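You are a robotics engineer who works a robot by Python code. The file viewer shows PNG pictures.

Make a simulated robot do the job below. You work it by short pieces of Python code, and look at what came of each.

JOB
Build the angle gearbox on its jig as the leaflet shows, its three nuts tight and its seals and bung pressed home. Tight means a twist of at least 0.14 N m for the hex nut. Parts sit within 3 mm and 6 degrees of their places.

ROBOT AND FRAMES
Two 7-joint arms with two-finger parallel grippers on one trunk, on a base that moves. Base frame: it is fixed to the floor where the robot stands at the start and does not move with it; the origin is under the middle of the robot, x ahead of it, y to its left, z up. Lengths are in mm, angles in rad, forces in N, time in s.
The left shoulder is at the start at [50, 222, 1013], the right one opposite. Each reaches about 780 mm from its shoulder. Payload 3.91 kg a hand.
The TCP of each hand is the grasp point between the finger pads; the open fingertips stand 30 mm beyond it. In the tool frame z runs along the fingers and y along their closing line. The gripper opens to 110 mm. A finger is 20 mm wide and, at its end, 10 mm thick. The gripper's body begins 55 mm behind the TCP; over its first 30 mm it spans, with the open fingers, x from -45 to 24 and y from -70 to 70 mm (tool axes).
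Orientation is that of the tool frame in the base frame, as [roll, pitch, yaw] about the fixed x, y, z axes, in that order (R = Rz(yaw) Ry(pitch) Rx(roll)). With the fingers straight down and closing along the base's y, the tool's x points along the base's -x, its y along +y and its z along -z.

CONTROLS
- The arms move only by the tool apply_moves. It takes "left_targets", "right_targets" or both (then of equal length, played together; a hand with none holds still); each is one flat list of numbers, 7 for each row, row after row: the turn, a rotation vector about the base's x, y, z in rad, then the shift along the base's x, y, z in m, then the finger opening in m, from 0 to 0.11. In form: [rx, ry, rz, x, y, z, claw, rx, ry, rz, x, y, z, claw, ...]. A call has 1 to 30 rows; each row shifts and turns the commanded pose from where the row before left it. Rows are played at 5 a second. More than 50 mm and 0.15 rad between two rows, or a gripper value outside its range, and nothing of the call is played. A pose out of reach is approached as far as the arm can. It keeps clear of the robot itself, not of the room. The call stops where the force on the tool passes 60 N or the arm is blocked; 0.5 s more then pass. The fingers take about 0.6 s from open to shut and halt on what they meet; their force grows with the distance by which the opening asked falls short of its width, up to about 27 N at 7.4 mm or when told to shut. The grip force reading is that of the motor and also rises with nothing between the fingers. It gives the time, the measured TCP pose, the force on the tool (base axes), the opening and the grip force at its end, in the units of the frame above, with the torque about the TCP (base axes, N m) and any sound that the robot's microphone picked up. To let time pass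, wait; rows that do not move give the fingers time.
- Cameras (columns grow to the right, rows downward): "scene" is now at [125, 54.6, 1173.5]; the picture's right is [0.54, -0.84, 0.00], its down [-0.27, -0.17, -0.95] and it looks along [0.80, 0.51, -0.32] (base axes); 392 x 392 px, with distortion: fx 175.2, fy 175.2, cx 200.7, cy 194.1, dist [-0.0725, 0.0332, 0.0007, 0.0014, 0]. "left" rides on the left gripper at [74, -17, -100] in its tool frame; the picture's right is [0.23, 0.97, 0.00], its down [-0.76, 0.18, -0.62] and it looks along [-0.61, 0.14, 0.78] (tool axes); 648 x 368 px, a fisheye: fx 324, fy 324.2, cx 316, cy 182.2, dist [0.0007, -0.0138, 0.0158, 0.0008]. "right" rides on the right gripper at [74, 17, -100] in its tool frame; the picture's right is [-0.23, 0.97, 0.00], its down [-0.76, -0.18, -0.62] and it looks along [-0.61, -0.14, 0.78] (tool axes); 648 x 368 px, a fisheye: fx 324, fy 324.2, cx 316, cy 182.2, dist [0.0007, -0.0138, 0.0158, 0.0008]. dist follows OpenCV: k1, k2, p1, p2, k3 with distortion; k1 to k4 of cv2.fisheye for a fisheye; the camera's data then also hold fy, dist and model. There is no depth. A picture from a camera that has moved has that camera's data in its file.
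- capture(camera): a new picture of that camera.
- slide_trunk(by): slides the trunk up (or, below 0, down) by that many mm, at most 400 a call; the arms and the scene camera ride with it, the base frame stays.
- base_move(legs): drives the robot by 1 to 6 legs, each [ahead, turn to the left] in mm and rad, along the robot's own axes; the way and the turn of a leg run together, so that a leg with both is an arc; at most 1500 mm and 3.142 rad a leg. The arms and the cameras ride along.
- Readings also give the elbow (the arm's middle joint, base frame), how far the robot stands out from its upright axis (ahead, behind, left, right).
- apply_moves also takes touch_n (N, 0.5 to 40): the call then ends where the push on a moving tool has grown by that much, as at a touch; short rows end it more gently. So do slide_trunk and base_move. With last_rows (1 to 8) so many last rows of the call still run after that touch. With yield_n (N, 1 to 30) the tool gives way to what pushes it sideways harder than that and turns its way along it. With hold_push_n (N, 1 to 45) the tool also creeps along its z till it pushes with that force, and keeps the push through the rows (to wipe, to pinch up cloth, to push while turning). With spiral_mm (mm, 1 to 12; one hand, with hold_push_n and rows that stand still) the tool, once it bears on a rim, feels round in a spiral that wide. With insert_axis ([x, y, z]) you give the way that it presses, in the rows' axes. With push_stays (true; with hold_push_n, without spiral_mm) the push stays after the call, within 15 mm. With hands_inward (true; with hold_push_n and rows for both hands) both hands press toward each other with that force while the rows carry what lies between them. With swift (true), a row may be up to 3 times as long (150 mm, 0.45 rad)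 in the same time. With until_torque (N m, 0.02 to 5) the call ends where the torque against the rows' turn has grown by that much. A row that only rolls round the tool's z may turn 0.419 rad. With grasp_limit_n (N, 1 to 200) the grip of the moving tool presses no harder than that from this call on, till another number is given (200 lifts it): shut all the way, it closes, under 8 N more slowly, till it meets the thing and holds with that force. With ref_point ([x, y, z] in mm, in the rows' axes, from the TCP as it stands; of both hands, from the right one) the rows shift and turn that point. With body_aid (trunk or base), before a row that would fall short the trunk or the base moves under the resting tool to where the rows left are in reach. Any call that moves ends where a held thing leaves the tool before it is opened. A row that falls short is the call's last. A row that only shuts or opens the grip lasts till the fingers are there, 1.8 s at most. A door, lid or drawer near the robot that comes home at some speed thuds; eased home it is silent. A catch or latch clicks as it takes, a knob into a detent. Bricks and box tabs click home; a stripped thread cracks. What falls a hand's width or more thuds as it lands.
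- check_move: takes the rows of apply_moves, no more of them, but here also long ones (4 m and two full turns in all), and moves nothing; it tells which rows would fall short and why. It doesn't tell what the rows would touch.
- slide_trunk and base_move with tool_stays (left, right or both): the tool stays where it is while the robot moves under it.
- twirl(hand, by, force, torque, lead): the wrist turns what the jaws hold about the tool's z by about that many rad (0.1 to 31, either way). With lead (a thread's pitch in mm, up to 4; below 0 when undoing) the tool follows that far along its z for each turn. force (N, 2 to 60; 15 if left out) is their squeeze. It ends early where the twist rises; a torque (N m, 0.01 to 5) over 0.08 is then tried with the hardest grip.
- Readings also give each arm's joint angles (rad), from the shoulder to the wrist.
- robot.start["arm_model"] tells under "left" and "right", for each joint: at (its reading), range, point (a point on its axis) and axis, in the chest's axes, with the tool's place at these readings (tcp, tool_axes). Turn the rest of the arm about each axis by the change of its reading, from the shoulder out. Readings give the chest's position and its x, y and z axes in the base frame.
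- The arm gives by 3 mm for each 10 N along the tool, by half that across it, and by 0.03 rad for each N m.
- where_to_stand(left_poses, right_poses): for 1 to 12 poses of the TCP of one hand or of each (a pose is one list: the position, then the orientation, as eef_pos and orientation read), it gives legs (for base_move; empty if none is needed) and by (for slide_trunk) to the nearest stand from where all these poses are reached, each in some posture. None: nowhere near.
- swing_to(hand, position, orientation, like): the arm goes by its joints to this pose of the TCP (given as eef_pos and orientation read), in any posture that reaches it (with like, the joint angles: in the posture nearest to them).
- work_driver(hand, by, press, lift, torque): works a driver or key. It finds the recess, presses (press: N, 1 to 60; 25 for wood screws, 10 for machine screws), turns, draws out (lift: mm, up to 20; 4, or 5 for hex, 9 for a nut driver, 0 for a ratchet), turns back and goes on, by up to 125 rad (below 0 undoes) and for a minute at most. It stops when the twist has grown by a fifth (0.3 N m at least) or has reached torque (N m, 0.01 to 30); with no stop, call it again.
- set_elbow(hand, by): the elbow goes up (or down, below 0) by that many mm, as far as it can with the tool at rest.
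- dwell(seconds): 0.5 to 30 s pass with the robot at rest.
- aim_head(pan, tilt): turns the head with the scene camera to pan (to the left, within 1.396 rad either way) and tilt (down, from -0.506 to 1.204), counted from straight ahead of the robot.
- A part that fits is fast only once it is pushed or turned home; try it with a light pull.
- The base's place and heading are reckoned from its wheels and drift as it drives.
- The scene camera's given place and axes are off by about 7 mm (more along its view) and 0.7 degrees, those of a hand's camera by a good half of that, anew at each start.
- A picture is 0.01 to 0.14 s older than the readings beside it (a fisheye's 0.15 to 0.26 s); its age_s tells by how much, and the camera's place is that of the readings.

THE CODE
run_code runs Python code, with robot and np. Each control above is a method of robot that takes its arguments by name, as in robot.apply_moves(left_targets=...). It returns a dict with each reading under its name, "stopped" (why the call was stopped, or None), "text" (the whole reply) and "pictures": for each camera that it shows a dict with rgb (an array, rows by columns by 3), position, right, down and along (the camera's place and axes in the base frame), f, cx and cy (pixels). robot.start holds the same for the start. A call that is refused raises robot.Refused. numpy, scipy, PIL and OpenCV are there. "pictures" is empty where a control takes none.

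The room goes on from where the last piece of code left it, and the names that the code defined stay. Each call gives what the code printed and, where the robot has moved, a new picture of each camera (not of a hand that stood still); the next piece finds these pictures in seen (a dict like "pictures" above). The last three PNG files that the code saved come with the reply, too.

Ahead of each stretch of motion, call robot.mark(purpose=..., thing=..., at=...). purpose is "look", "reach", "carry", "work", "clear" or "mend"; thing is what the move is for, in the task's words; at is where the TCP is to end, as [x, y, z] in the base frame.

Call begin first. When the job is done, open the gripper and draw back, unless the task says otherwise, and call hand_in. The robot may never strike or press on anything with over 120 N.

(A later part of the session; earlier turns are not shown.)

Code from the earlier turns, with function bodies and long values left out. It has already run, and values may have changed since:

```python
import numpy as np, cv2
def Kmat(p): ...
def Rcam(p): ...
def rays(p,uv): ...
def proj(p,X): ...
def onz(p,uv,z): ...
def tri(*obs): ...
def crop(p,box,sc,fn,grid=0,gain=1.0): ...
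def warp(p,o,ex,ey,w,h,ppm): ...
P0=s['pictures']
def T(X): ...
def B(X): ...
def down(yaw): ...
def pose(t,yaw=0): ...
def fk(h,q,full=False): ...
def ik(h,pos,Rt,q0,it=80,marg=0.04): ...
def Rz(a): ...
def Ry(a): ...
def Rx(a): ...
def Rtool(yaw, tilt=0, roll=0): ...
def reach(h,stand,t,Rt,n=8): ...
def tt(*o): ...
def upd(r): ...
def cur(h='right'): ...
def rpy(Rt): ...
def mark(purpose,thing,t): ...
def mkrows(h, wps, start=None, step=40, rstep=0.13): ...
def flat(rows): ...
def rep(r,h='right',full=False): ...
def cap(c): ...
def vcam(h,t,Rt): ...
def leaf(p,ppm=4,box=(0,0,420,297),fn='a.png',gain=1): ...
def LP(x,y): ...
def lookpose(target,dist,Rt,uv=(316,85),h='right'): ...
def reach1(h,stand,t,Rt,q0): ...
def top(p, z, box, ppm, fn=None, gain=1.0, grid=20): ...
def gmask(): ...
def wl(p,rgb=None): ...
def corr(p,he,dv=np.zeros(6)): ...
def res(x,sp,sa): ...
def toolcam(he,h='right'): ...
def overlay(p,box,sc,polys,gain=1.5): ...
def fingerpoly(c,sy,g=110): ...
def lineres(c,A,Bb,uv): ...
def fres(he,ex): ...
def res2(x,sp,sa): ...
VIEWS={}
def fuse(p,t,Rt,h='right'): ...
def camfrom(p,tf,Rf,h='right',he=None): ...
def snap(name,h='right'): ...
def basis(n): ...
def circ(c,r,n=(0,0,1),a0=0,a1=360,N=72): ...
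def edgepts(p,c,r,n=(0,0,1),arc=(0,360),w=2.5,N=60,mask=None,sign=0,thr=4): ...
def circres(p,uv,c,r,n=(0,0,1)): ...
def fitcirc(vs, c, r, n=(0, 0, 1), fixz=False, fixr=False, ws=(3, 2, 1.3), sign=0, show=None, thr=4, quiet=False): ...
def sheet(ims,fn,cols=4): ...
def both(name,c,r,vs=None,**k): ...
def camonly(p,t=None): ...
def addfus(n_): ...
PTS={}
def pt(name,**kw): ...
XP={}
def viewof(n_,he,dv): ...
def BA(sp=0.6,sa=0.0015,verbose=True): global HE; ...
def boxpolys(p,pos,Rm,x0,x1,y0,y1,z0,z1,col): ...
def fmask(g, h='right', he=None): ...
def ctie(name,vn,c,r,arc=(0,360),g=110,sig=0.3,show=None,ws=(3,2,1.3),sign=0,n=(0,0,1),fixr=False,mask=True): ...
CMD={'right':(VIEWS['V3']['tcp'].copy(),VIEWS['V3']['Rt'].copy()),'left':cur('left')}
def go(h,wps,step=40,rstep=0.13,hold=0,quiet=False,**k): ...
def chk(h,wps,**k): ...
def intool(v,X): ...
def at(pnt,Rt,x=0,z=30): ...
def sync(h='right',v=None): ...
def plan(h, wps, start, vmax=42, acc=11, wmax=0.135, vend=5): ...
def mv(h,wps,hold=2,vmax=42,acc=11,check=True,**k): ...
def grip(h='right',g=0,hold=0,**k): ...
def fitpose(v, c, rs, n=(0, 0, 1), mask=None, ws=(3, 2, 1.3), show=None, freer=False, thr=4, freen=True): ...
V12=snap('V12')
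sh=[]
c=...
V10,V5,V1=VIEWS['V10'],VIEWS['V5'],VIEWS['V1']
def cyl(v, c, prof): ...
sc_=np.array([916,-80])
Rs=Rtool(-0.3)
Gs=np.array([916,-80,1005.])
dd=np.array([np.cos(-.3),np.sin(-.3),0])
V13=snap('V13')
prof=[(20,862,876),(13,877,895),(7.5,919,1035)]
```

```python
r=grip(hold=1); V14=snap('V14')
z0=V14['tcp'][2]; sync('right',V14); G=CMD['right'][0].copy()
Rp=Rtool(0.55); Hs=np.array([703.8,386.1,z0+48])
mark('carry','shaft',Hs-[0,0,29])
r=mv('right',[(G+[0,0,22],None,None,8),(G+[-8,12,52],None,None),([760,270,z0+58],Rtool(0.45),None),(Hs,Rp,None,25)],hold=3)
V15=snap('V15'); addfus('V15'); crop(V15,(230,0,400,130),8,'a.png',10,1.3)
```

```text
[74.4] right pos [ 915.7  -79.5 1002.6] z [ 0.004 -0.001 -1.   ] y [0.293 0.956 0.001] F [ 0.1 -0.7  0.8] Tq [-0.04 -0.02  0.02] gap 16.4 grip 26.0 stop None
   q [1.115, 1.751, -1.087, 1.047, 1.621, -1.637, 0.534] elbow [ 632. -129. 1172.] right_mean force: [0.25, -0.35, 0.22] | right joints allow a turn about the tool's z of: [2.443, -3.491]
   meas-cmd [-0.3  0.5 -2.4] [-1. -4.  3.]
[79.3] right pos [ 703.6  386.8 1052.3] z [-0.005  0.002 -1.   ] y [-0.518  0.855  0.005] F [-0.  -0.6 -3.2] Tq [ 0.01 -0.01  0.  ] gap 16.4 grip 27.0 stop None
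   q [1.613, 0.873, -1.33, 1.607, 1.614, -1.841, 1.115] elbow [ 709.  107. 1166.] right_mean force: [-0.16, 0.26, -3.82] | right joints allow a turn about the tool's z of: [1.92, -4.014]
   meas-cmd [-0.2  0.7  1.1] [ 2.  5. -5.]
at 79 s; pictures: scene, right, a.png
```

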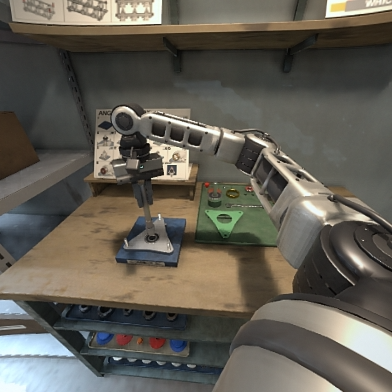

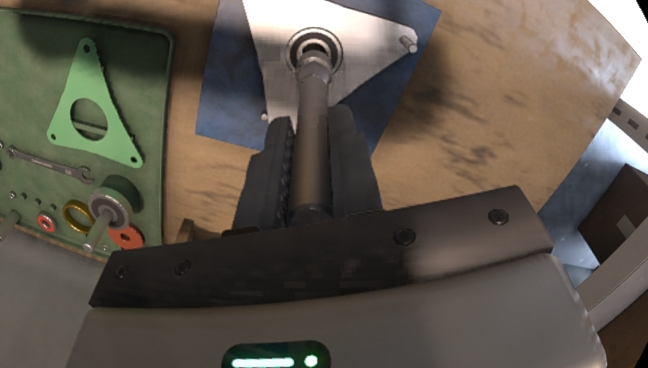

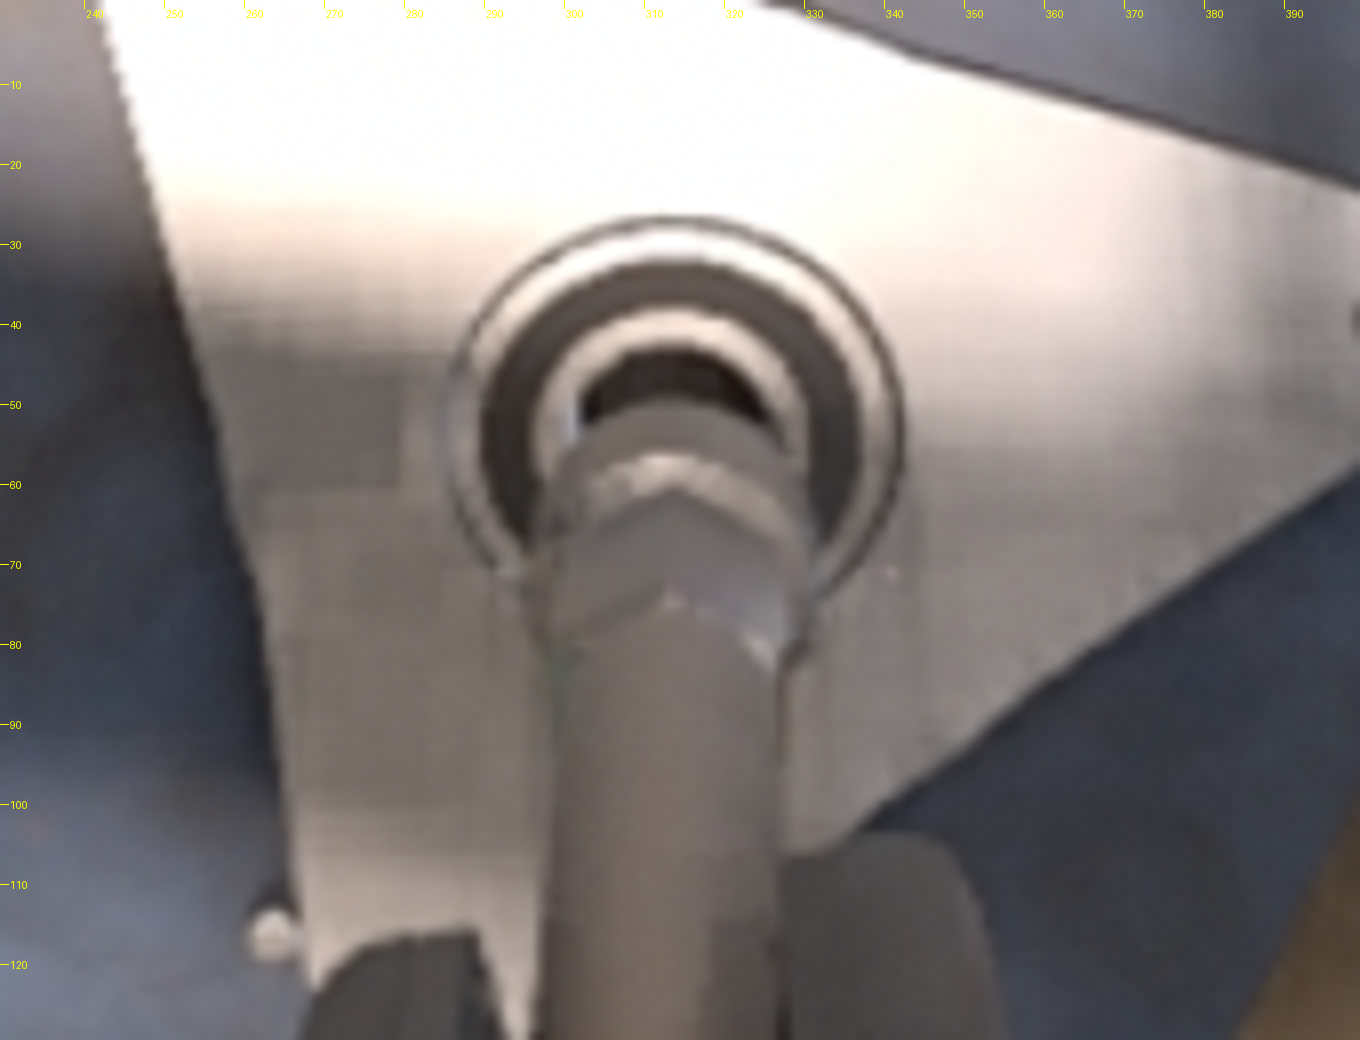

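```python
sh=[]
cJ,_=fitcirc([(V15,(60,340))],[703.8,386.1,896],20.1,fixz=True,sign=1,show=sh,ws=(2,1.3))
fitcirc([(V15,(100,300))],[703.8,386.1,896],14.05,fixz=True,sign=-1,ws=(2,1.3))
dz=V15['tcp'][2]-V14['tcp'][2]
c14,_=fitcirc([(V14,(40,250))],[916,-80,895],12.8,fixz=True,show=sh,ws=(2,1.3)); print(intool(V14,c14))
c13,_=fitcirc([(V13,(40,250))],[916,-80,895],12.8,fixz=True,ws=(2,1.3)); print(intool(V13,c13))
fitcirc([(V14,(50,230)),(VIEWS['V10'],(40,160)),(VIEWS['V1'],(40,200))],[916,-80,895],12.8,ws=(2,1.3),show=sh)
cs=V15['tcp']+V15['Rt']@intool(V14,c14); print(cs)
c15,_=fitcirc([(V15,(130,290))],cs-[0,0,18],12.9,fixz=True,fixr=True,show=sh,ws=(2,1.3)); print(intool(V15,c15))
sh.append(overlay(V15,(280,30,346,96),6,cyl(V15,cs[:2],[(12.9,cs[2]-18,cs[2]),(10,cs[2]-32,cs[2]-18)]),1.3))
sheet(sh,'a.png')
```

```text
circle [703.67 386.17 896.  ] dia 39.73 n [57] med res 0.13
  circle [703.56 386.11 896.  ] dia 28.15 n [60] med res 0.10
  circle [915.54 -79.54 895.  ] dia 24.52 n [60] med res 0.09
[  0.834  -0.171 108.227]
  circle [916.13 -79.01 895.  ] dia 24.92 n [60] med res 0.13
[  0.235  -0.845 108.305]
  circle [915.89 -79.72 894.46] dia 24.89 n [60, 41, 52] med res 0.26
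[703.191 385.991 944.009]
  circle [703.96 386.56 926.01] dia 25.80 n [51] med res 0.14
[ -0.168  -0.144 126.225]
at 79 s; pictures: a.png
```

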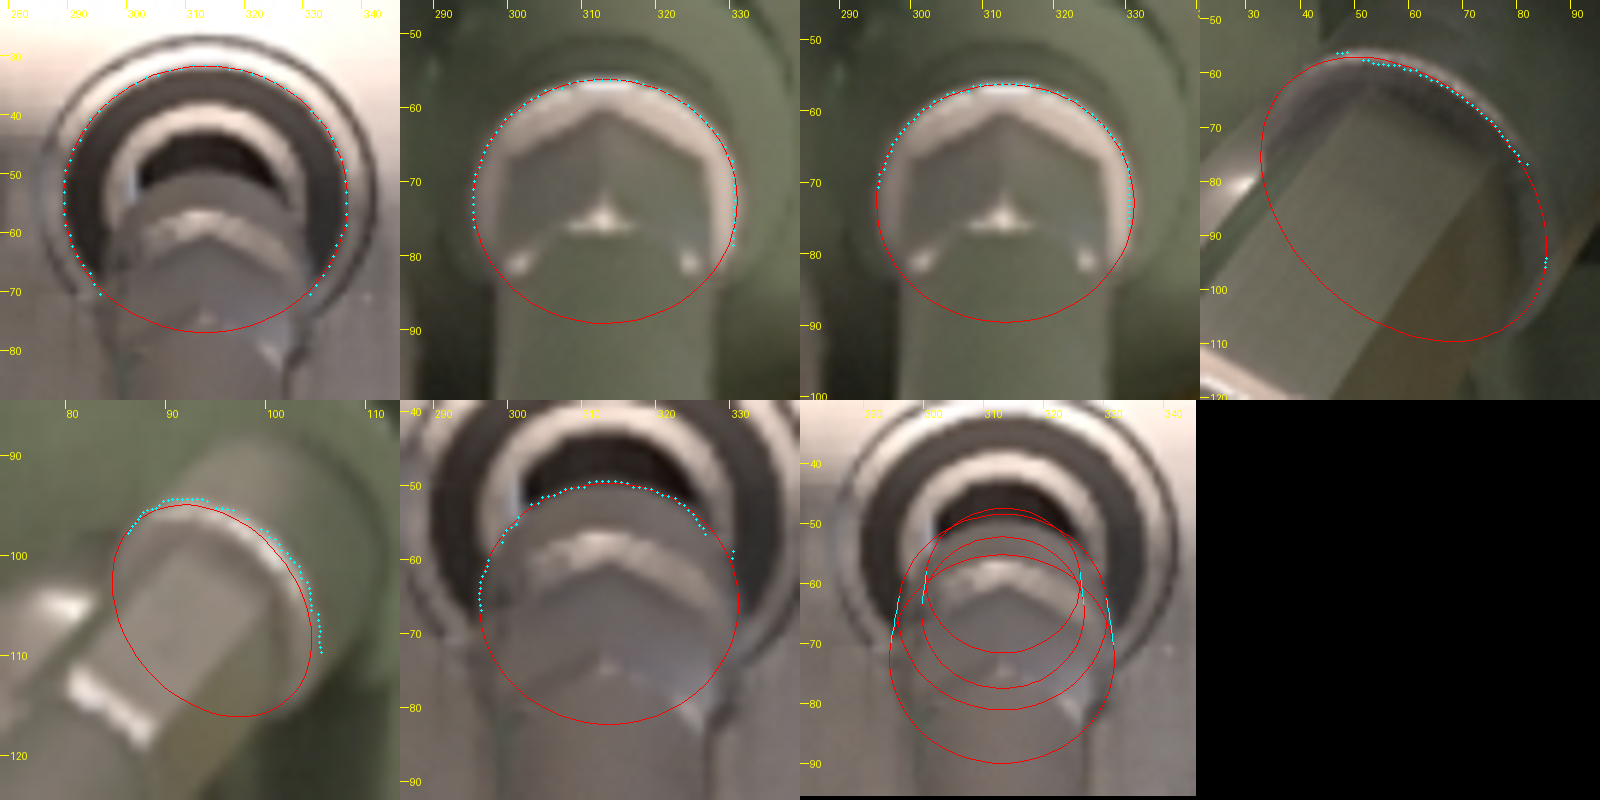

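```python
p=CMD['right'][0]+[0.3,0.1,0]
r=go('right',[(p+[0,0,-10],None,None,5),(p+[0,0,-36],None,None,3)],touch_n=8,hold=2)
print(V15['tcp'][2]-cur()[0][2])
```

```text
[82.3] right pos [ 704.   386.1 1023.8] z [-0.006  0.    -1.   ] y [-0.521  0.853  0.004] F [-2.  -1.5 -1.1] Tq [-0.06  0.17  0.  ] gap 16.4 grip 27.2 stop stopped in row 12 (right hand): the force on the tool changed by as much as was asked; the commanded pose now lies on the row's line, as far along as the tool got
   q [1.553, 0.887, -1.342, 1.63, 1.578, -1.785, 1.114] elbow [ 710.  105. 1153.] right joints allow a turn about the tool's z of: [1.745, -4.014] | stopped in row 12 (right hand): the force on the tool changed by as much as was asked; the commanded pose now lies on the row's line, as far along as the tool got
   meas-cmd [0. 0. 0.] [0. 0. 0.]
28.433185881351392
at 82 s; pictures: scene, right
```

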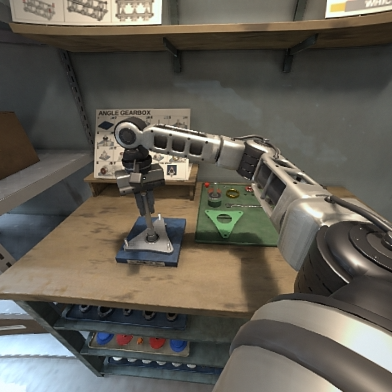

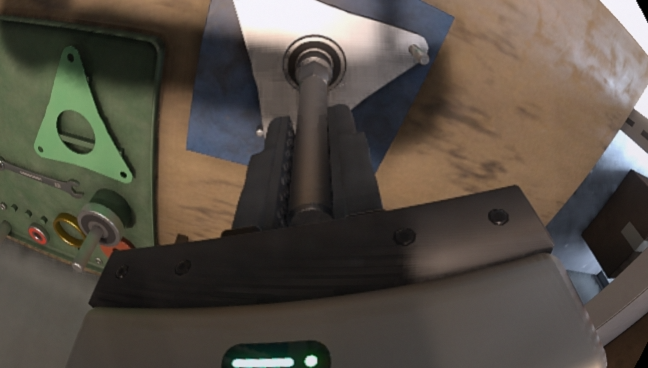

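```python
mark('clear','shaft',cur()[0])
r=grip(g=46,hold=2); V16=snap('V16'); addfus('V16'); addfus('V13')
sh=[]
cJ,_=fitcirc([(V16,(60,340))],[703.8,386.1,896],20.1,fixz=True,sign=1,ws=(2,1.3))
PTS['brgJ'].append(('V16',proj(V16,B(cJ))[0],0.3))
fitcirc([(V16,(110,310))],[703.8,386.1,914],12.45,fixr=True,show=sh,ws=(2,1.3))
sh.append(overlay(V16,(275,30,355,110),8,cyl(V16,cJ,[(12.45,896,914),(8.5,938,1054)]),1.3))
sheet(sh,'a.png')
crop(V14,(70,40,160,125),10,'b.png',10,2.2)
V13=VIEWS['V13']
pt('nutA',V13=(359.3,57)); pt('redseal',V13=(610.3,68.3)); pt('washA',V13=(573.3,129.3)); pt('spring',V13=(397,48))
ctie('redbrg','V13',XP['redbrg'],17.5,g=44,sign=-1); ctie('shim','V13',XP['shim'],18.3,arc=(110,210),mask=False,fixr=True,sig=0.7)
crop(V13,(400,0,648,220),6,'c.png',10,1.2)
```

```text
[83.2] right pos [ 704.   386.1 1023.8] z [-0.006  0.    -1.   ] y [-0.521  0.853  0.004] F [-0.3 -0.2  0.4] Tq [-0.   -0.01 -0.01] gap 45.4 grip 0.1 stop None
   q [1.552, 0.887, -1.342, 1.63, 1.578, -1.785, 1.114] elbow [ 710.  105. 1153.] right_mean force: [-0.23, -0.14, -0.31] | right joints allow a turn about the tool's z of: [1.745, -4.014]
   meas-cmd [0. 0. 0.] [0. 0. 0.]
  circle [703.2  386.83 896.  ] dia 39.63 n [60] med res 0.10
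  circle [701.29 386.09 919.65] dia 24.90 n [58] med res 0.15
redbrg V13 [1076.4   18.1  874.4] dia 38.00
shim V13 [970.9 -79.8 873.1] dia 36.60
at 83 s; pictures: scene, right, a.png, b.png, c.png
```

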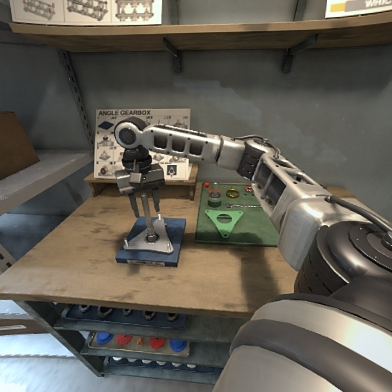

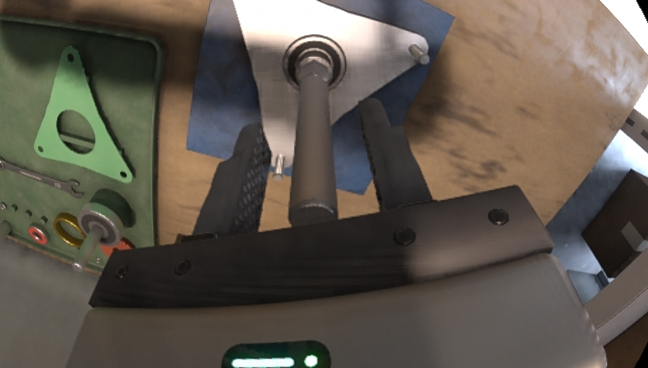

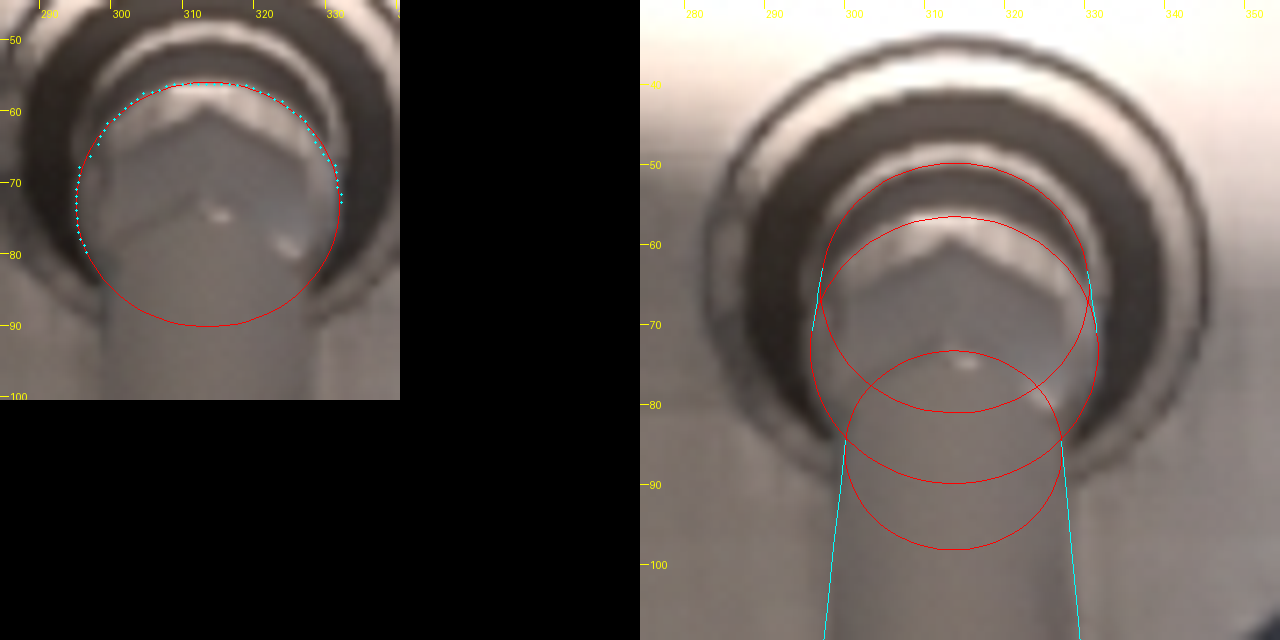

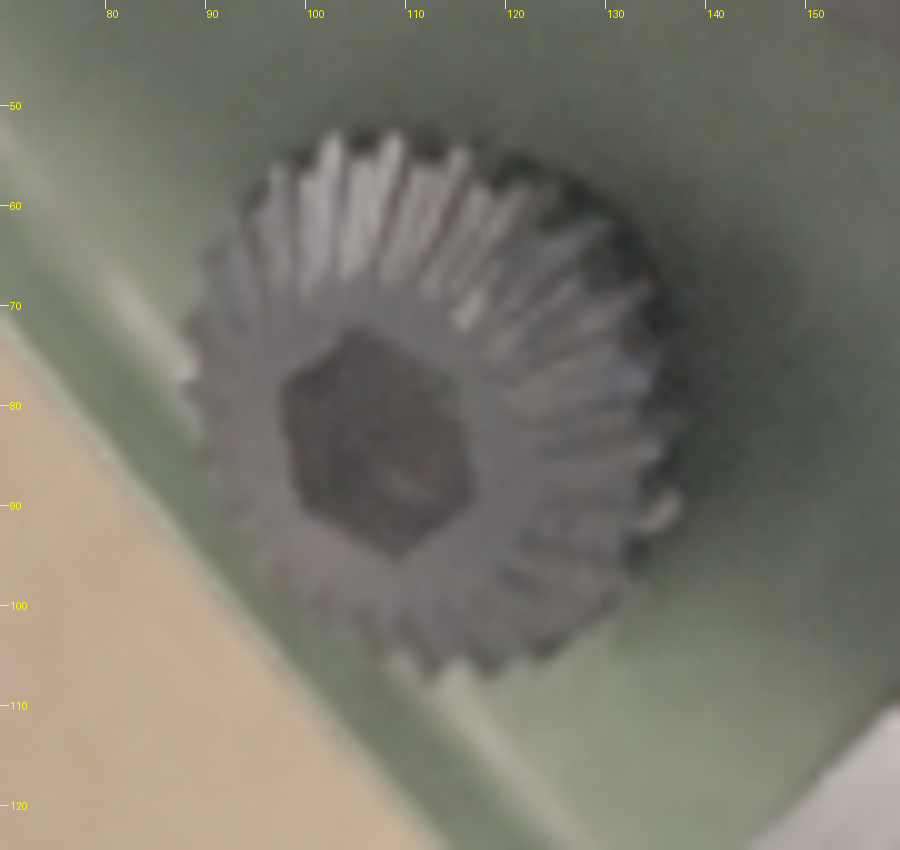

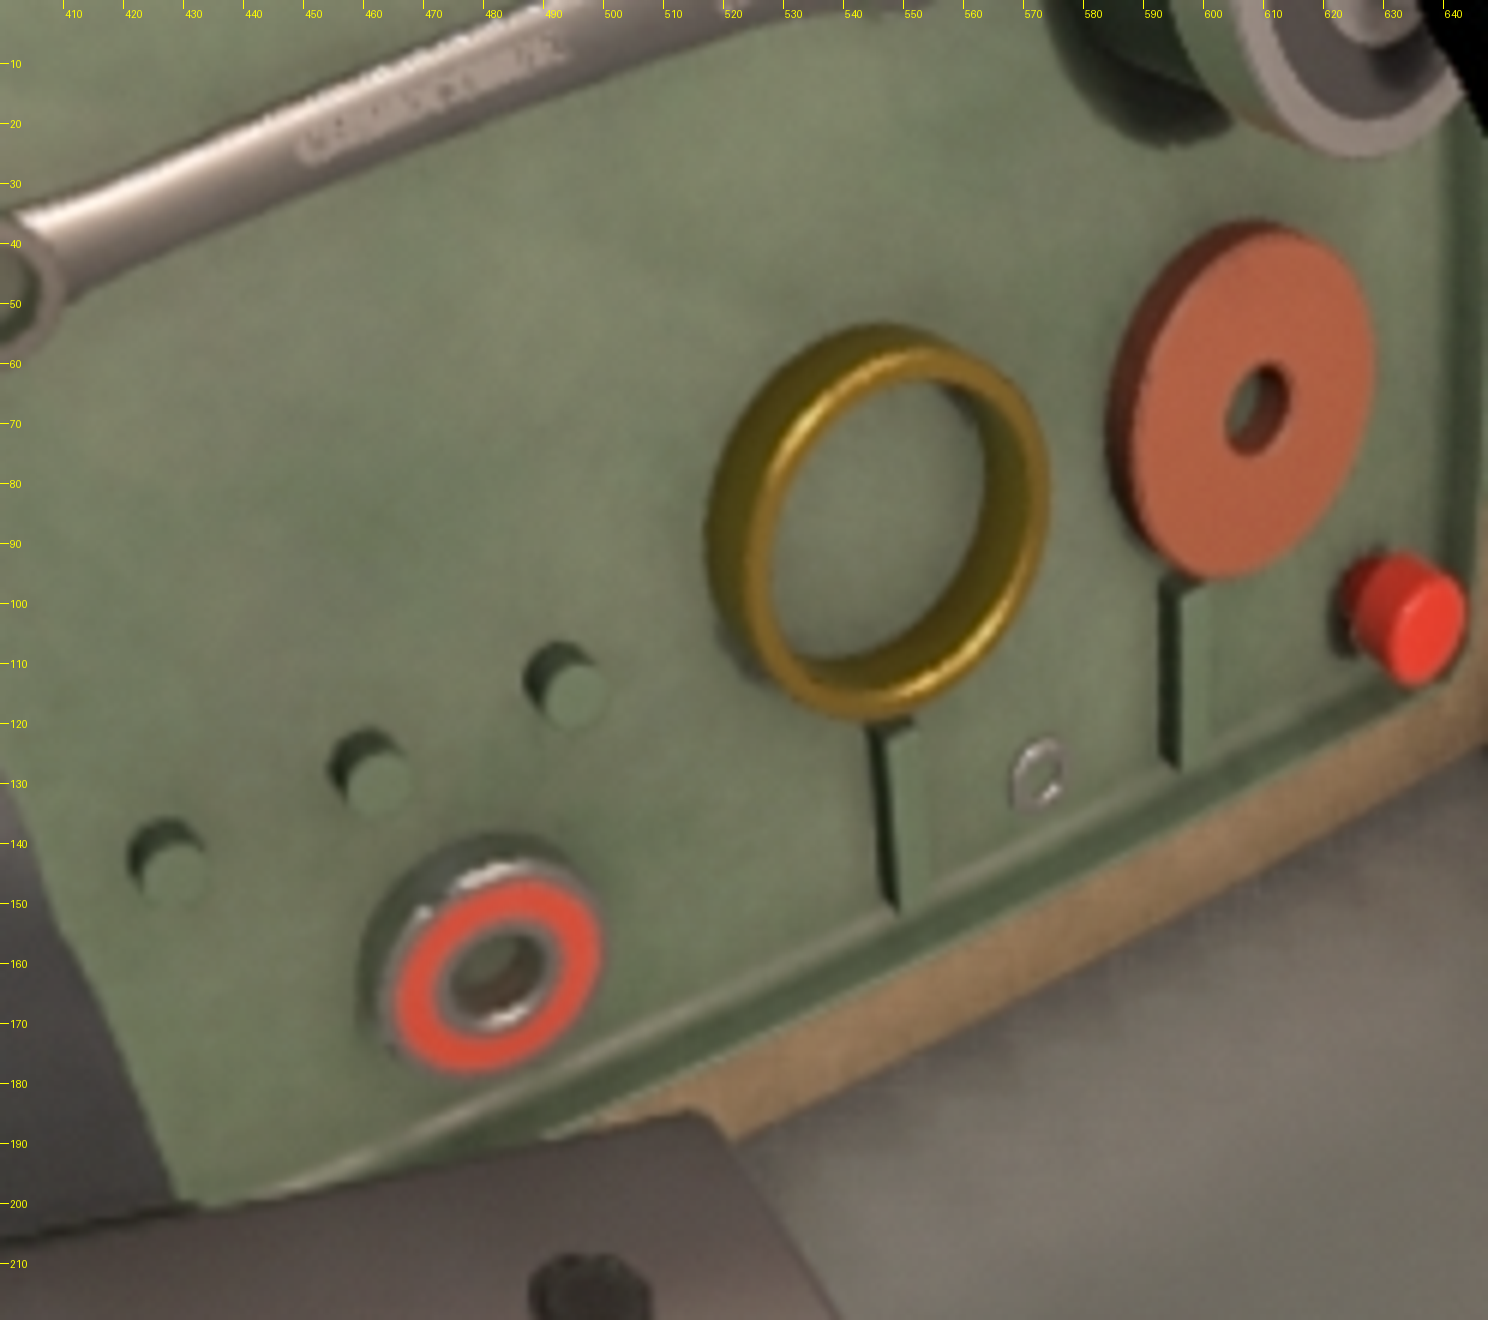

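```python
BA(verbose=False); print({k:XP[k].round(1) for k in('brgJ','shim','nutA','redbrg')})
sync('right',VIEWS['V16'])
Rs=Rtool(-0.3,0.75); cs=np.array([XP['shim'][0],XP['shim'][1],XP['shim'][2]-1.7]); Gs=at(cs,Rs,x=3.5,z=26)
p=CMD['right'][0]; bk=-np.array([np.cos(.55),np.sin(.55),0])
wps=[(p+40*bk,None,None),([780,150,1000],Rtool(0.1,0.45),54),(Gs+[-25,8,50],Rs,54),(Gs+[0,0,20],Rs,54,14)]
print(chk('right',wps+[(Gs,Rs,None)]))
mark('reach','brass shim',Gs)
r=mv('right',wps,hold=2); V17=snap('V17'); addfus('V17')
sh=[]; c,_=ctie('shim','V17',XP['shim'],18.3,g=54,show=sh); 
fitcirc([(V17,(0,360),fmask(54))],XP['shim'],11.5,fixz=True,show=sh); sheet(sh,'a.png')
crop(V17,(150,0,500,260),4,'b.png',10,1.3)
```

```text
HE [ 1.64  2.7  -4.21] [-3.8 -2.9  4.1] sd [0.2  0.34 0.39 1.36 1.05 0.88] ex [-0.37 -0.52  0.73] rms 0.38
{'brgJ': array([703.5, 386.2, 896.3]), 'shim': array([970.8, -80.1, 873. ]), 'nutA': array([929.7, -46.5, 868.3]), 'redbrg': array([1075.6,   17.5,  874.6])}
True
[87.7] right pos [957.  -75.6 913.5] z [ 0.655 -0.203 -0.728] y [ 0.294  0.956 -0.002] F [0.5 0.1 0. ] Tq [-0.01 -0.04  0.04] gap 53.7 grip 0.0 stop None
   q [1.356, 1.892, -1.777, 1.55, 0.845, -0.791, 1.323] elbow [ 596. -158. 1164.] right_mean force: [0.3, 0.16, -0.32] | right joints allow a turn about the tool's z of: [2.443, -6.283]
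   meas-cmd [0.6 0.  0.8] [-3. -4.  2.]
shim V17 [971.9 -79.7 873. ] dia 37.25
  circle [972.08 -80.15 872.98] dia 21.92 n [46] med res 0.19
at 88 s; pictures: scene, right, a.png, b.png
```

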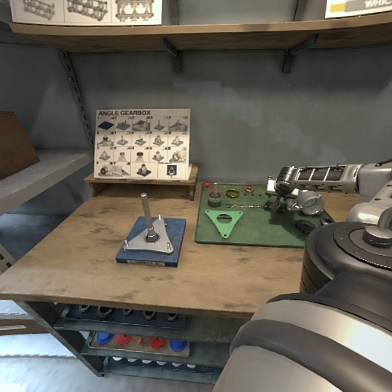

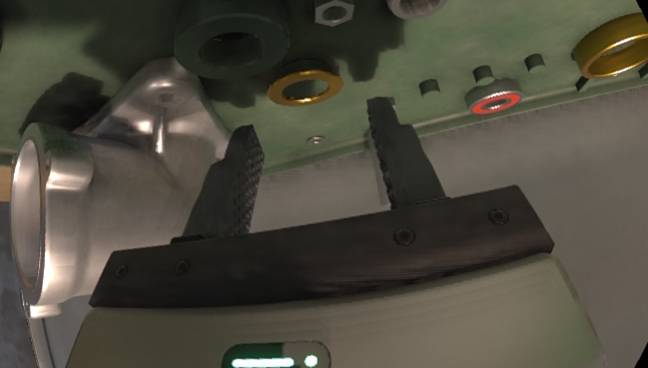

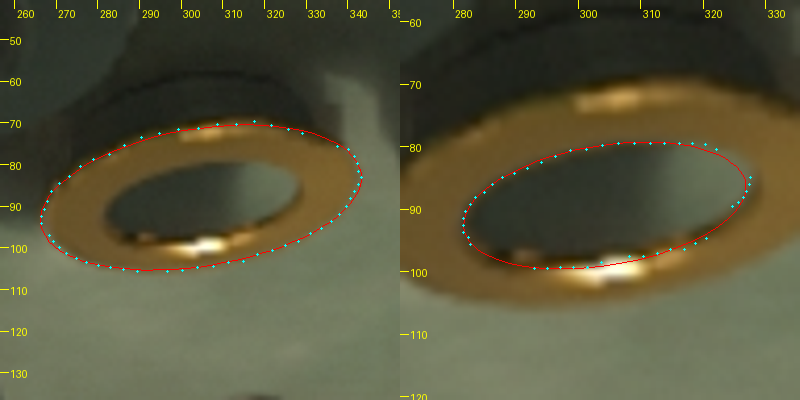

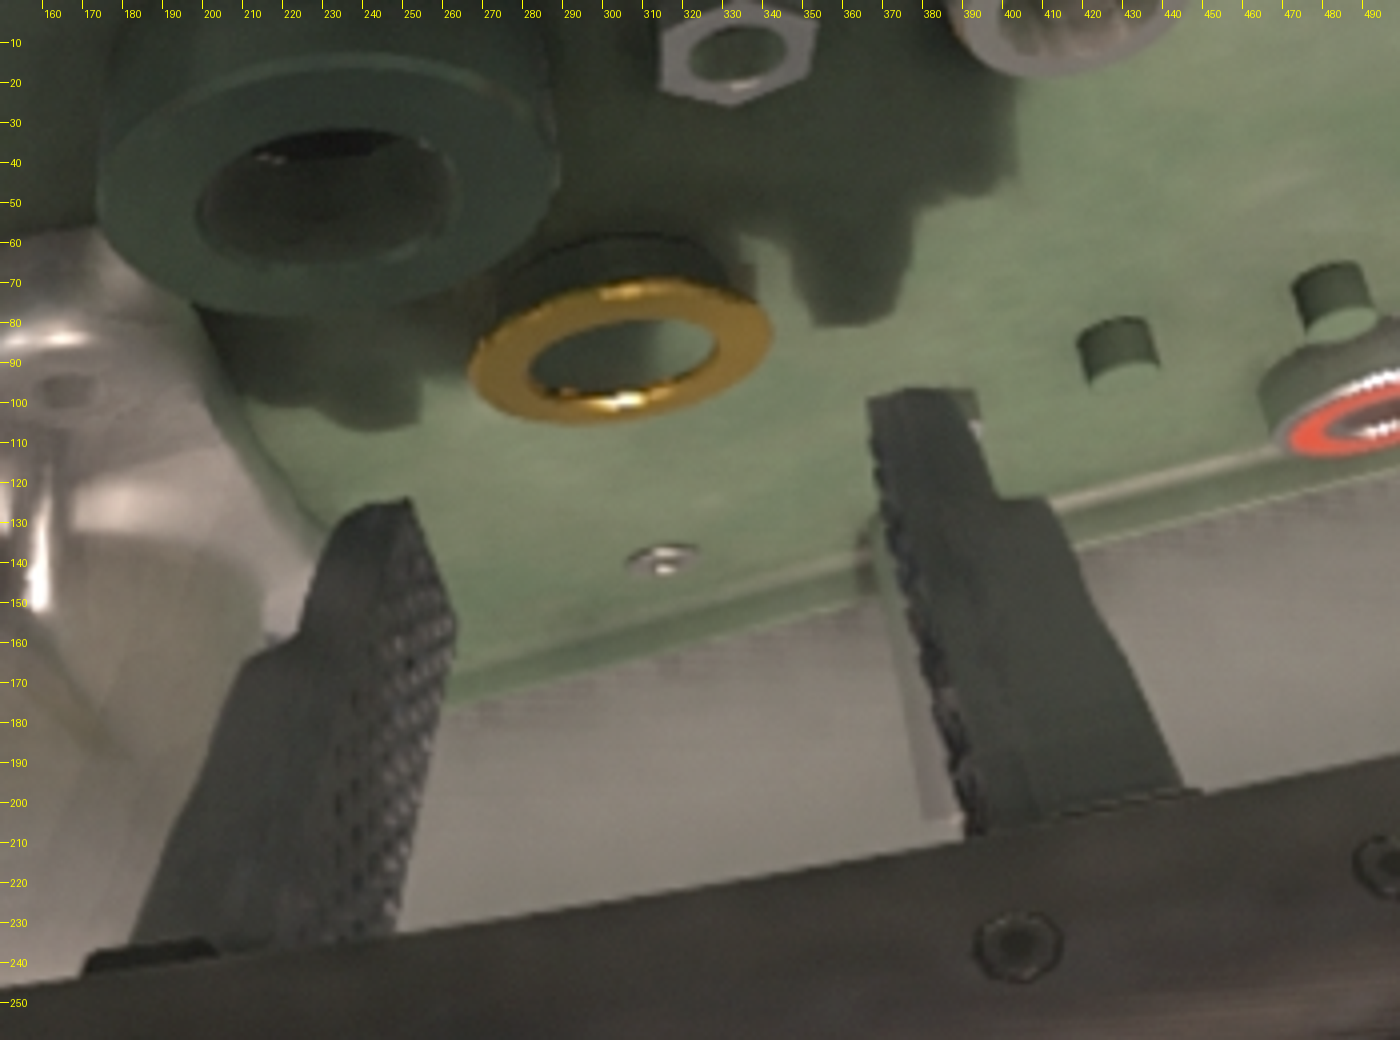

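```python
pt('washB',V17=(315,139.3))
Gs=at([971.2,-80,871.3],Rs,x=3.5,z=26)
r=mv('right',[(Gs,Rs,52,8)],hold=0,check=False)
r=grip(hold=1); V18=snap('V18')
if 32<r['right_finger_gap']<39:
    Rp=Rtool(0.75,0.75); Hs=at([703.5,386.2,1068],Rp,x=3.5,z=26)
    wps=[(Gs+[0,0,16],None,None,10),(Gs+[-25,25,60],None,None),(Hs+[20,-120,0],Rtool(0.5,0.75),None),(Hs,Rp,None,25)]
    print(chk('right',wps+[(Hs-[0,0,150],None,None)]))
    mark('carry','brass shim',Hs-[0,0,150])
    r=mv('right',wps,hold=3); V19=snap('V19')
    sheet([crop(V18,(230,40,400,180),4.5,None,10,1.3),crop(V19,(230,40,400,180),4.5,None,10,1.3)],'a.png')
```

```text
[88.9] right pos [957.8 -75.  892.9] z [ 0.655 -0.201 -0.728] y [ 0.292  0.956 -0.002] F [ 0.5 -0.7 -0.2] Tq [0.01 0.01 0.01] gap 51.4 grip 0.1 stop None
   q [1.344, 1.861, -1.834, 1.529, 0.803, -0.744, 1.401] elbow [ 606. -151. 1162.] right joints allow a turn about the tool's z of: [1.745, -6.283]
   meas-cmd [1.  0.6 0.2] [-3. -4.  4.]
[89.7] right pos [957.8 -75.3 892.9] z [ 0.653 -0.206 -0.729] y [ 0.299  0.954 -0.002] F [ 0.1 -0.   0.1] Tq [-0.01 -0.01 -0.02] gap 35.0 grip 26.5 stop None
   q [1.344, 1.859, -1.834, 1.527, 0.801, -0.749, 1.407] elbow [ 605. -153. 1162.] right_mean force: [0.2, -0.12, -0.01] | right joints allow a turn about the tool's z of: [1.745, -6.283]
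   meas-cmd [1.1 0.2 0.2] [-3. -3. -3.]
True
[94.4] right pos [ 692.1  374.8 1088.8] z [ 0.504  0.462 -0.73 ] y [-0.677  0.736 -0.002] F [-0.3 -0.2 -0.5] Tq [ 0.01 -0.   -0.03] gap 35.0 grip 27.3 stop None
   q [1.527, 1.126, -1.222, 2.243, 1.031, -1.583, 1.208] elbow [ 708.   31. 1154.] right_mean force: [-0.17, 0.31, 0.04] | right joints allow a turn about the tool's z of: [2.094, -4.189]
   meas-cmd [-0.3 -1.1 -0.6] [ 1. -3. -6.]
at 94 s; pictures: scene, right, a.png
```

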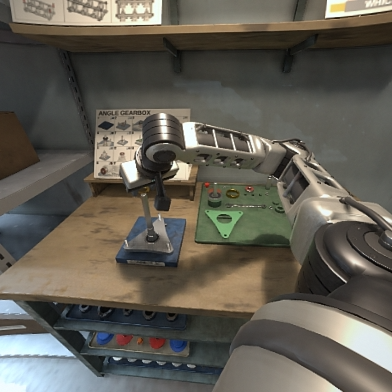

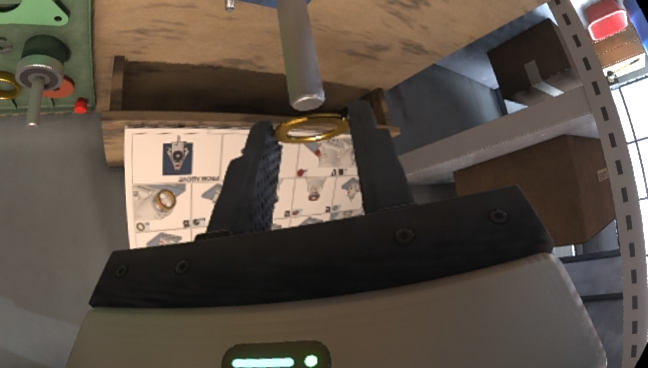

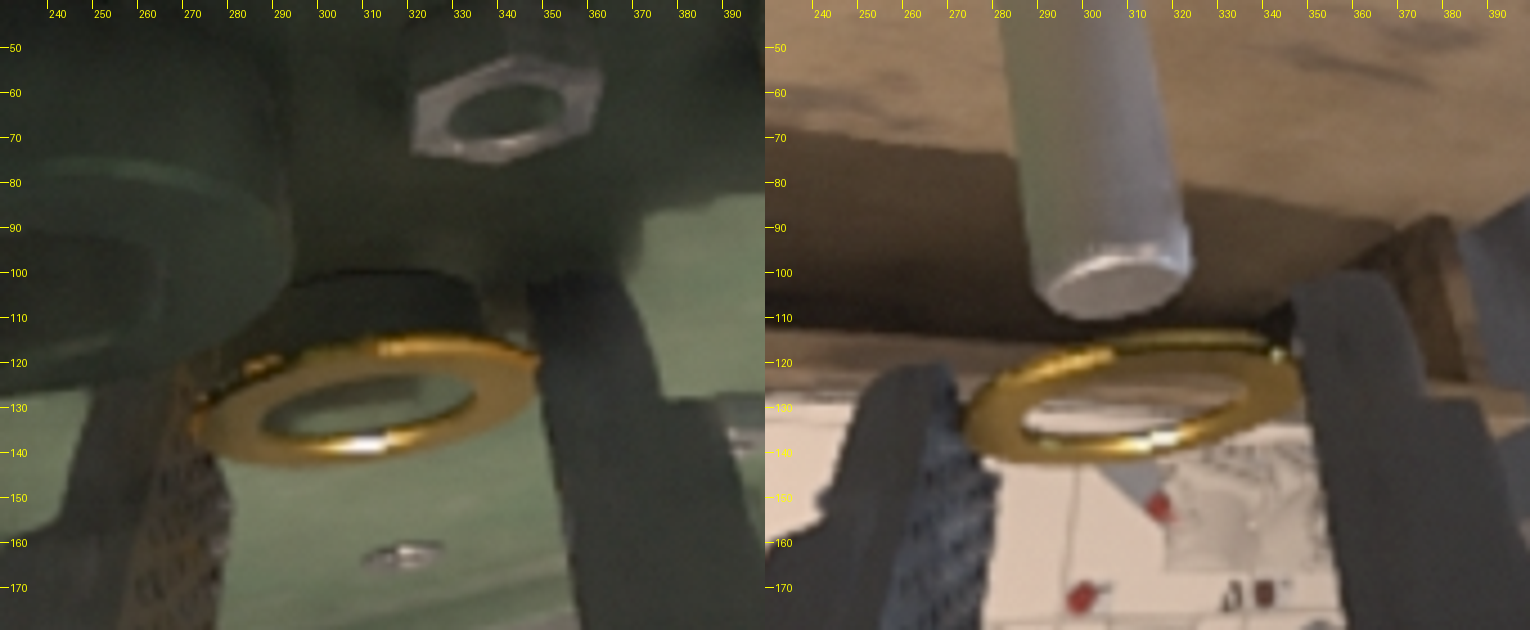

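```python
sh=[]
c18,_=fitcirc([(V18,(-80,80))],[971.2,-80,873],18.1,fixz=True,fixr=True,show=sh,ws=(4,2,1.3)); ct=intool(V18,c18); print(ct)
cs=V19['tcp']+V19['Rt']@ct; print('shim now',cs)
fitpose(V19,cs,[(18.1,0,(-40,130),0),(18.1,-2,(150,300),0)],show=sh)
d=T(rays(V19,(307,103.5))[0]); o=T(V19['position']); k=((np.r_[703.5,386.2]-o[:2])@d[:2])/(d[:2]@d[:2]); topc=o+k*d; print('shaft top',topc)
sh.append(overlay(V19,(265,0,355,150),4,cyl(V19,topc[:2],[(8.5,930,topc[2]-1)]),1.3))
sheet(sh,'a.png')
```

```text
circle [973.54 -80.49 873.  ] dia 36.20 n [50] med res 0.18
[ 1.195 -0.352 25.539]
shim now [ 704.474  386.519 1069.661]
  pose [ 705.26  387.46 1069.34] [0.011 0.    1.   ] [71, 51] res 0.21
shaft top [ 703.621  386.026 1055.746]
at 94 s; pictures: a.png
```

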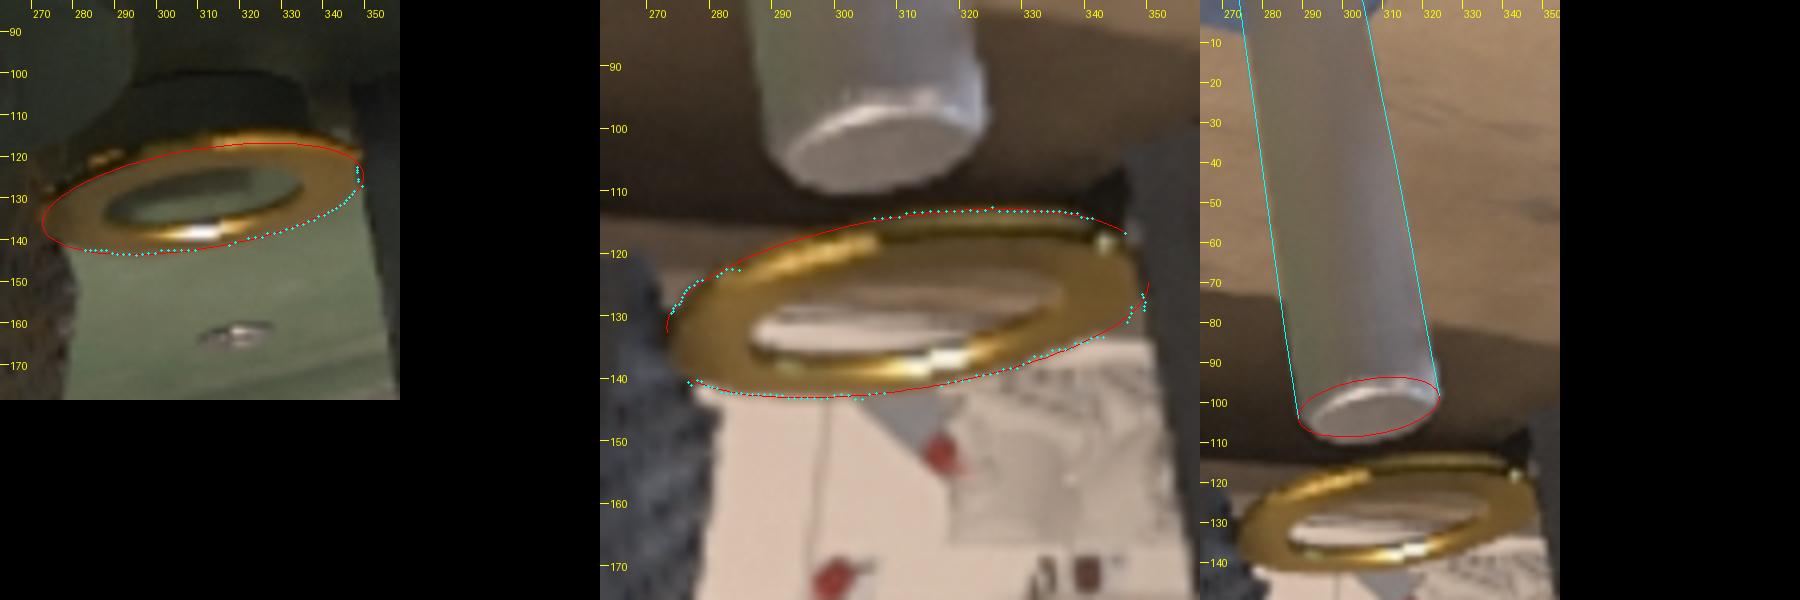

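```python
p=CMD['right'][0]+[-0.6,-0.4,0]; ztop=1069.5
r=go('right',[(p+[0,0,-20],None,None,5)],touch_n=3)
if not r['stopped']:
    r=mv('right',[(p+[0,0,-122],None,None,14)],hold=0,acc=5,check=False)
    if not r['stopped'] and np.linalg.norm(r['right_wrist_force'])<4:
        r=go('right',[(p+[0,0,-152],None,None,4)],touch_n=3,hold=2)
V20=snap('V20'); print('shim top z',(V20['tcp']+V20['Rt']@ct)); crop(V20,(200,40,430,240),6,'a.png',10,1.3)
```

```text
[95.7] right pos [ 692.1  375.1 1069.2] z [ 0.504  0.462 -0.73 ] y [-0.677  0.736 -0.002] F [-0.2  0.2 -0.9] Tq [-0.   -0.01 -0.03] gap 35.0 grip 26.9 stop None
   q [1.491, 1.141, -1.271, 2.262, 0.972, -1.534, 1.237] elbow [ 709.   26. 1147.] right joints allow a turn about the tool's z of: [2.269, -4.363]
   meas-cmd [ 0.3 -0.4 -0.2] [ 1. -3. -6.]
[97.8] right pos [693.3 376.5 966.1] z [ 0.504  0.462 -0.73 ] y [-0.677  0.736 -0.002] F [-0.2  0.2 -0.8] Tq [-0.05 -0.01 -0.02] gap 35.0 grip 26.7 stop None
   q [1.241, 1.154, -1.395, 2.264, 0.656, -1.36, 1.358] elbow [ 703.   22. 1112.] right joints allow a turn about the tool's z of: [1.745, -4.712]
   meas-cmd [ 1.4  1.  -1.3] [ 1. -3. -6.]
[100.0] right pos [691.4 375.9 938.1] z [ 0.504  0.462 -0.73 ] y [-0.677  0.736 -0.002] F [-0.4  0.1  0.2] Tq [ 0.01 -0.    0.03] gap 35.0 grip 26.6 stop None
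   q [1.216, 1.145, -1.473, 2.241, 0.574, -1.304, 1.407] elbow [ 705.   20. 1108.] right_mean force: [0.1, -0.09, -0.12] | right joints allow a turn about the tool's z of: [1.745, -4.887]
   meas-cmd [-0.4  0.4  0.7] [ 1. -3. -6.]
shim top z [703.909 387.494 917.812]
at 100 s; pictures: scene, right, a.png
```

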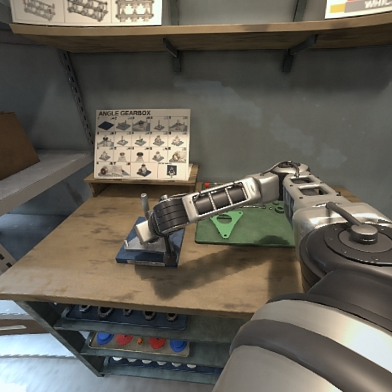

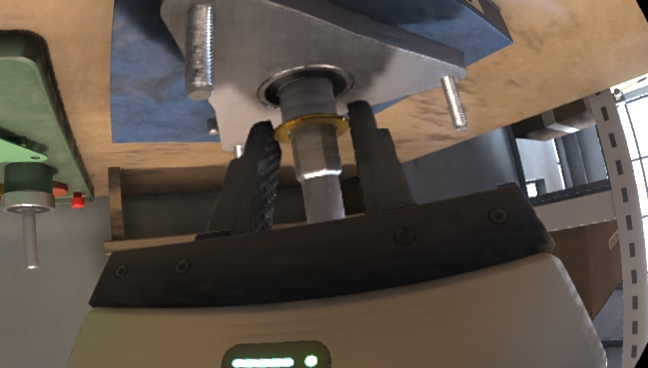

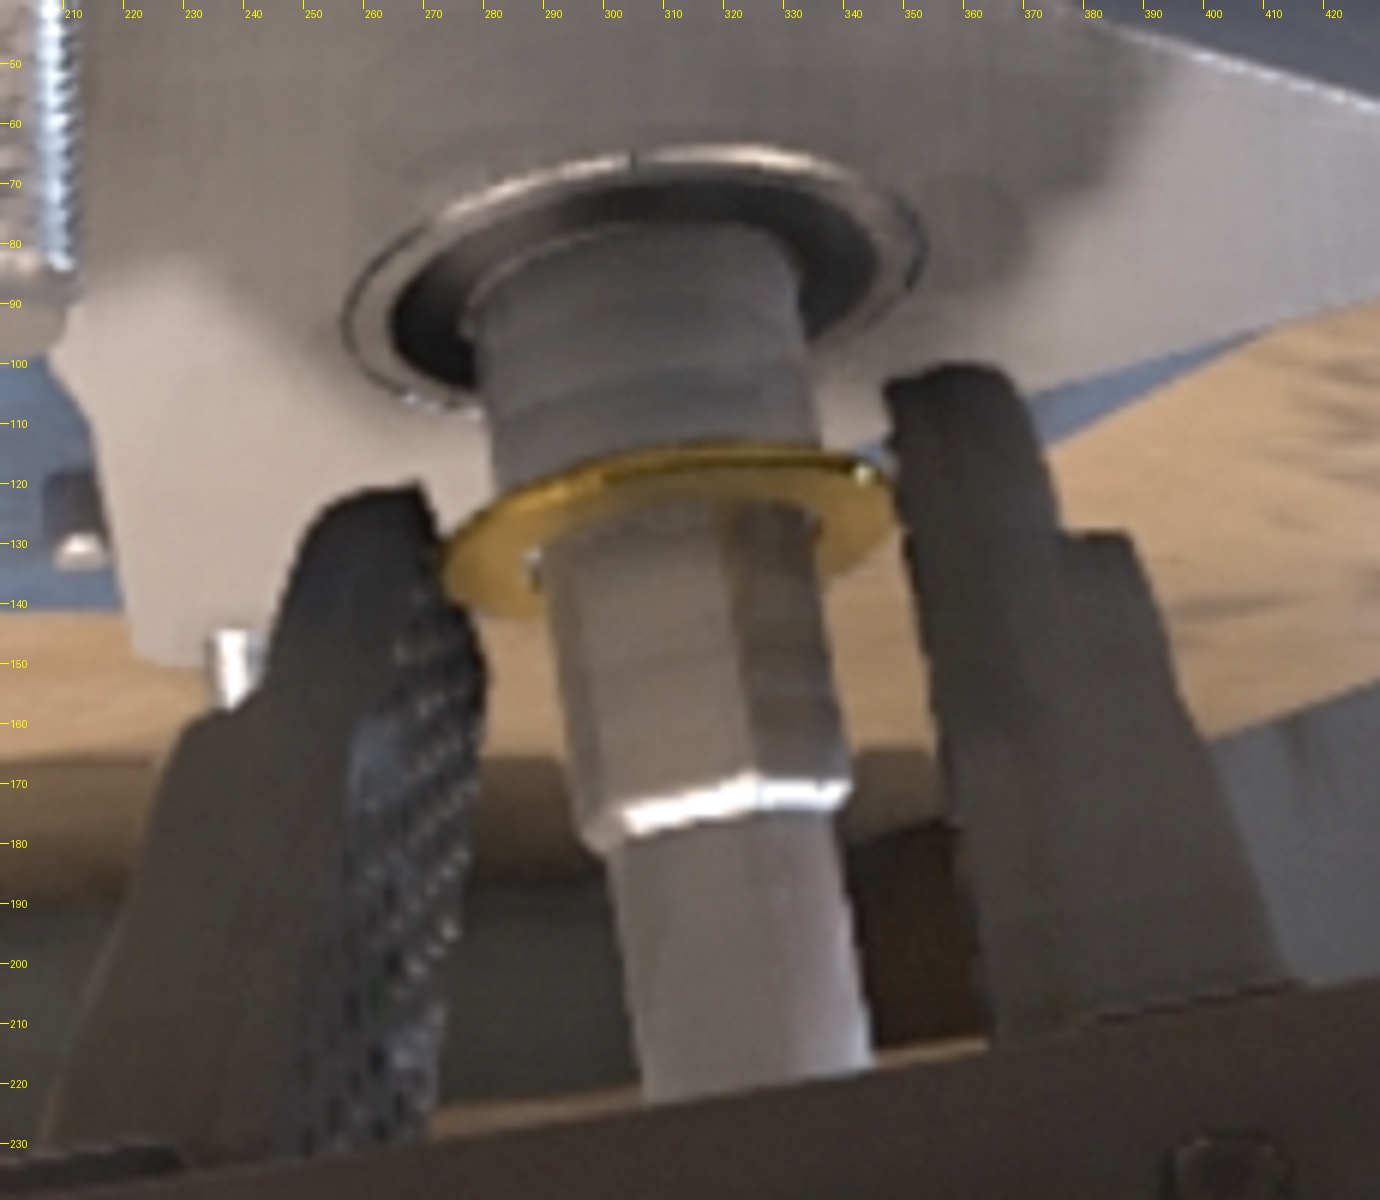

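```python
mark('clear','brass shim',cur()[0])
r=grip(g=48,hold=2); V21=snap('V21'); addfus('V21'); addfus('V14')
def hexpoly(c,R_,a0,z): return np.array([[c[0]+R_*np.cos(a0+k*np.pi/3),c[1]+R_*np.sin(a0+k*np.pi/3),z] for k in range(7)])
cc=np.array([703.6,386.4])
pl=[(proj(V21,B(hexpoly(cc,11,0.32,z))),'red') for z in(917,937)]+cyl(V21,cc,[(12.45,896.3,915),(8.5,940,970)])
overlay(V21,(250,60,370,230),7,pl,1.4).save('a.png')
V14=VIEWS['V14']; V2=VIEWS['V2']; V1=VIEWS['V1']
sheet([crop(V2,(180,165,245,225),8,None,10,2.2),crop(V1,(0,50,40,110),8,None,10,2.2),crop(P0['scene'],(275,200,305,225),16,None,10,2.2)],'b.png')
top(V14,880,(740,940,-280,-90),5,'c.png',1.6,10)
```

```text
[101.0] right pos [691.4 375.8 938.2] z [ 0.504  0.462 -0.73 ] y [-0.677  0.736 -0.002] F [ 1.2 -0.4  0. ] Tq [ 0.01 -0.01  0.  ] gap 48.0 grip 0.1 stop None
   q [1.216, 1.145, -1.473, 2.241, 0.574, -1.304, 1.407] elbow [ 705.   20. 1108.] right_mean force: [-0.17, 0.37, -0.08] | right joints allow a turn about the tool's z of: [1.745, -4.887]
   meas-cmd [-0.4  0.3  0.8] [ 1. -3. -6.]
at 101 s; pictures: scene, right, a.png, b.png, c.png
```

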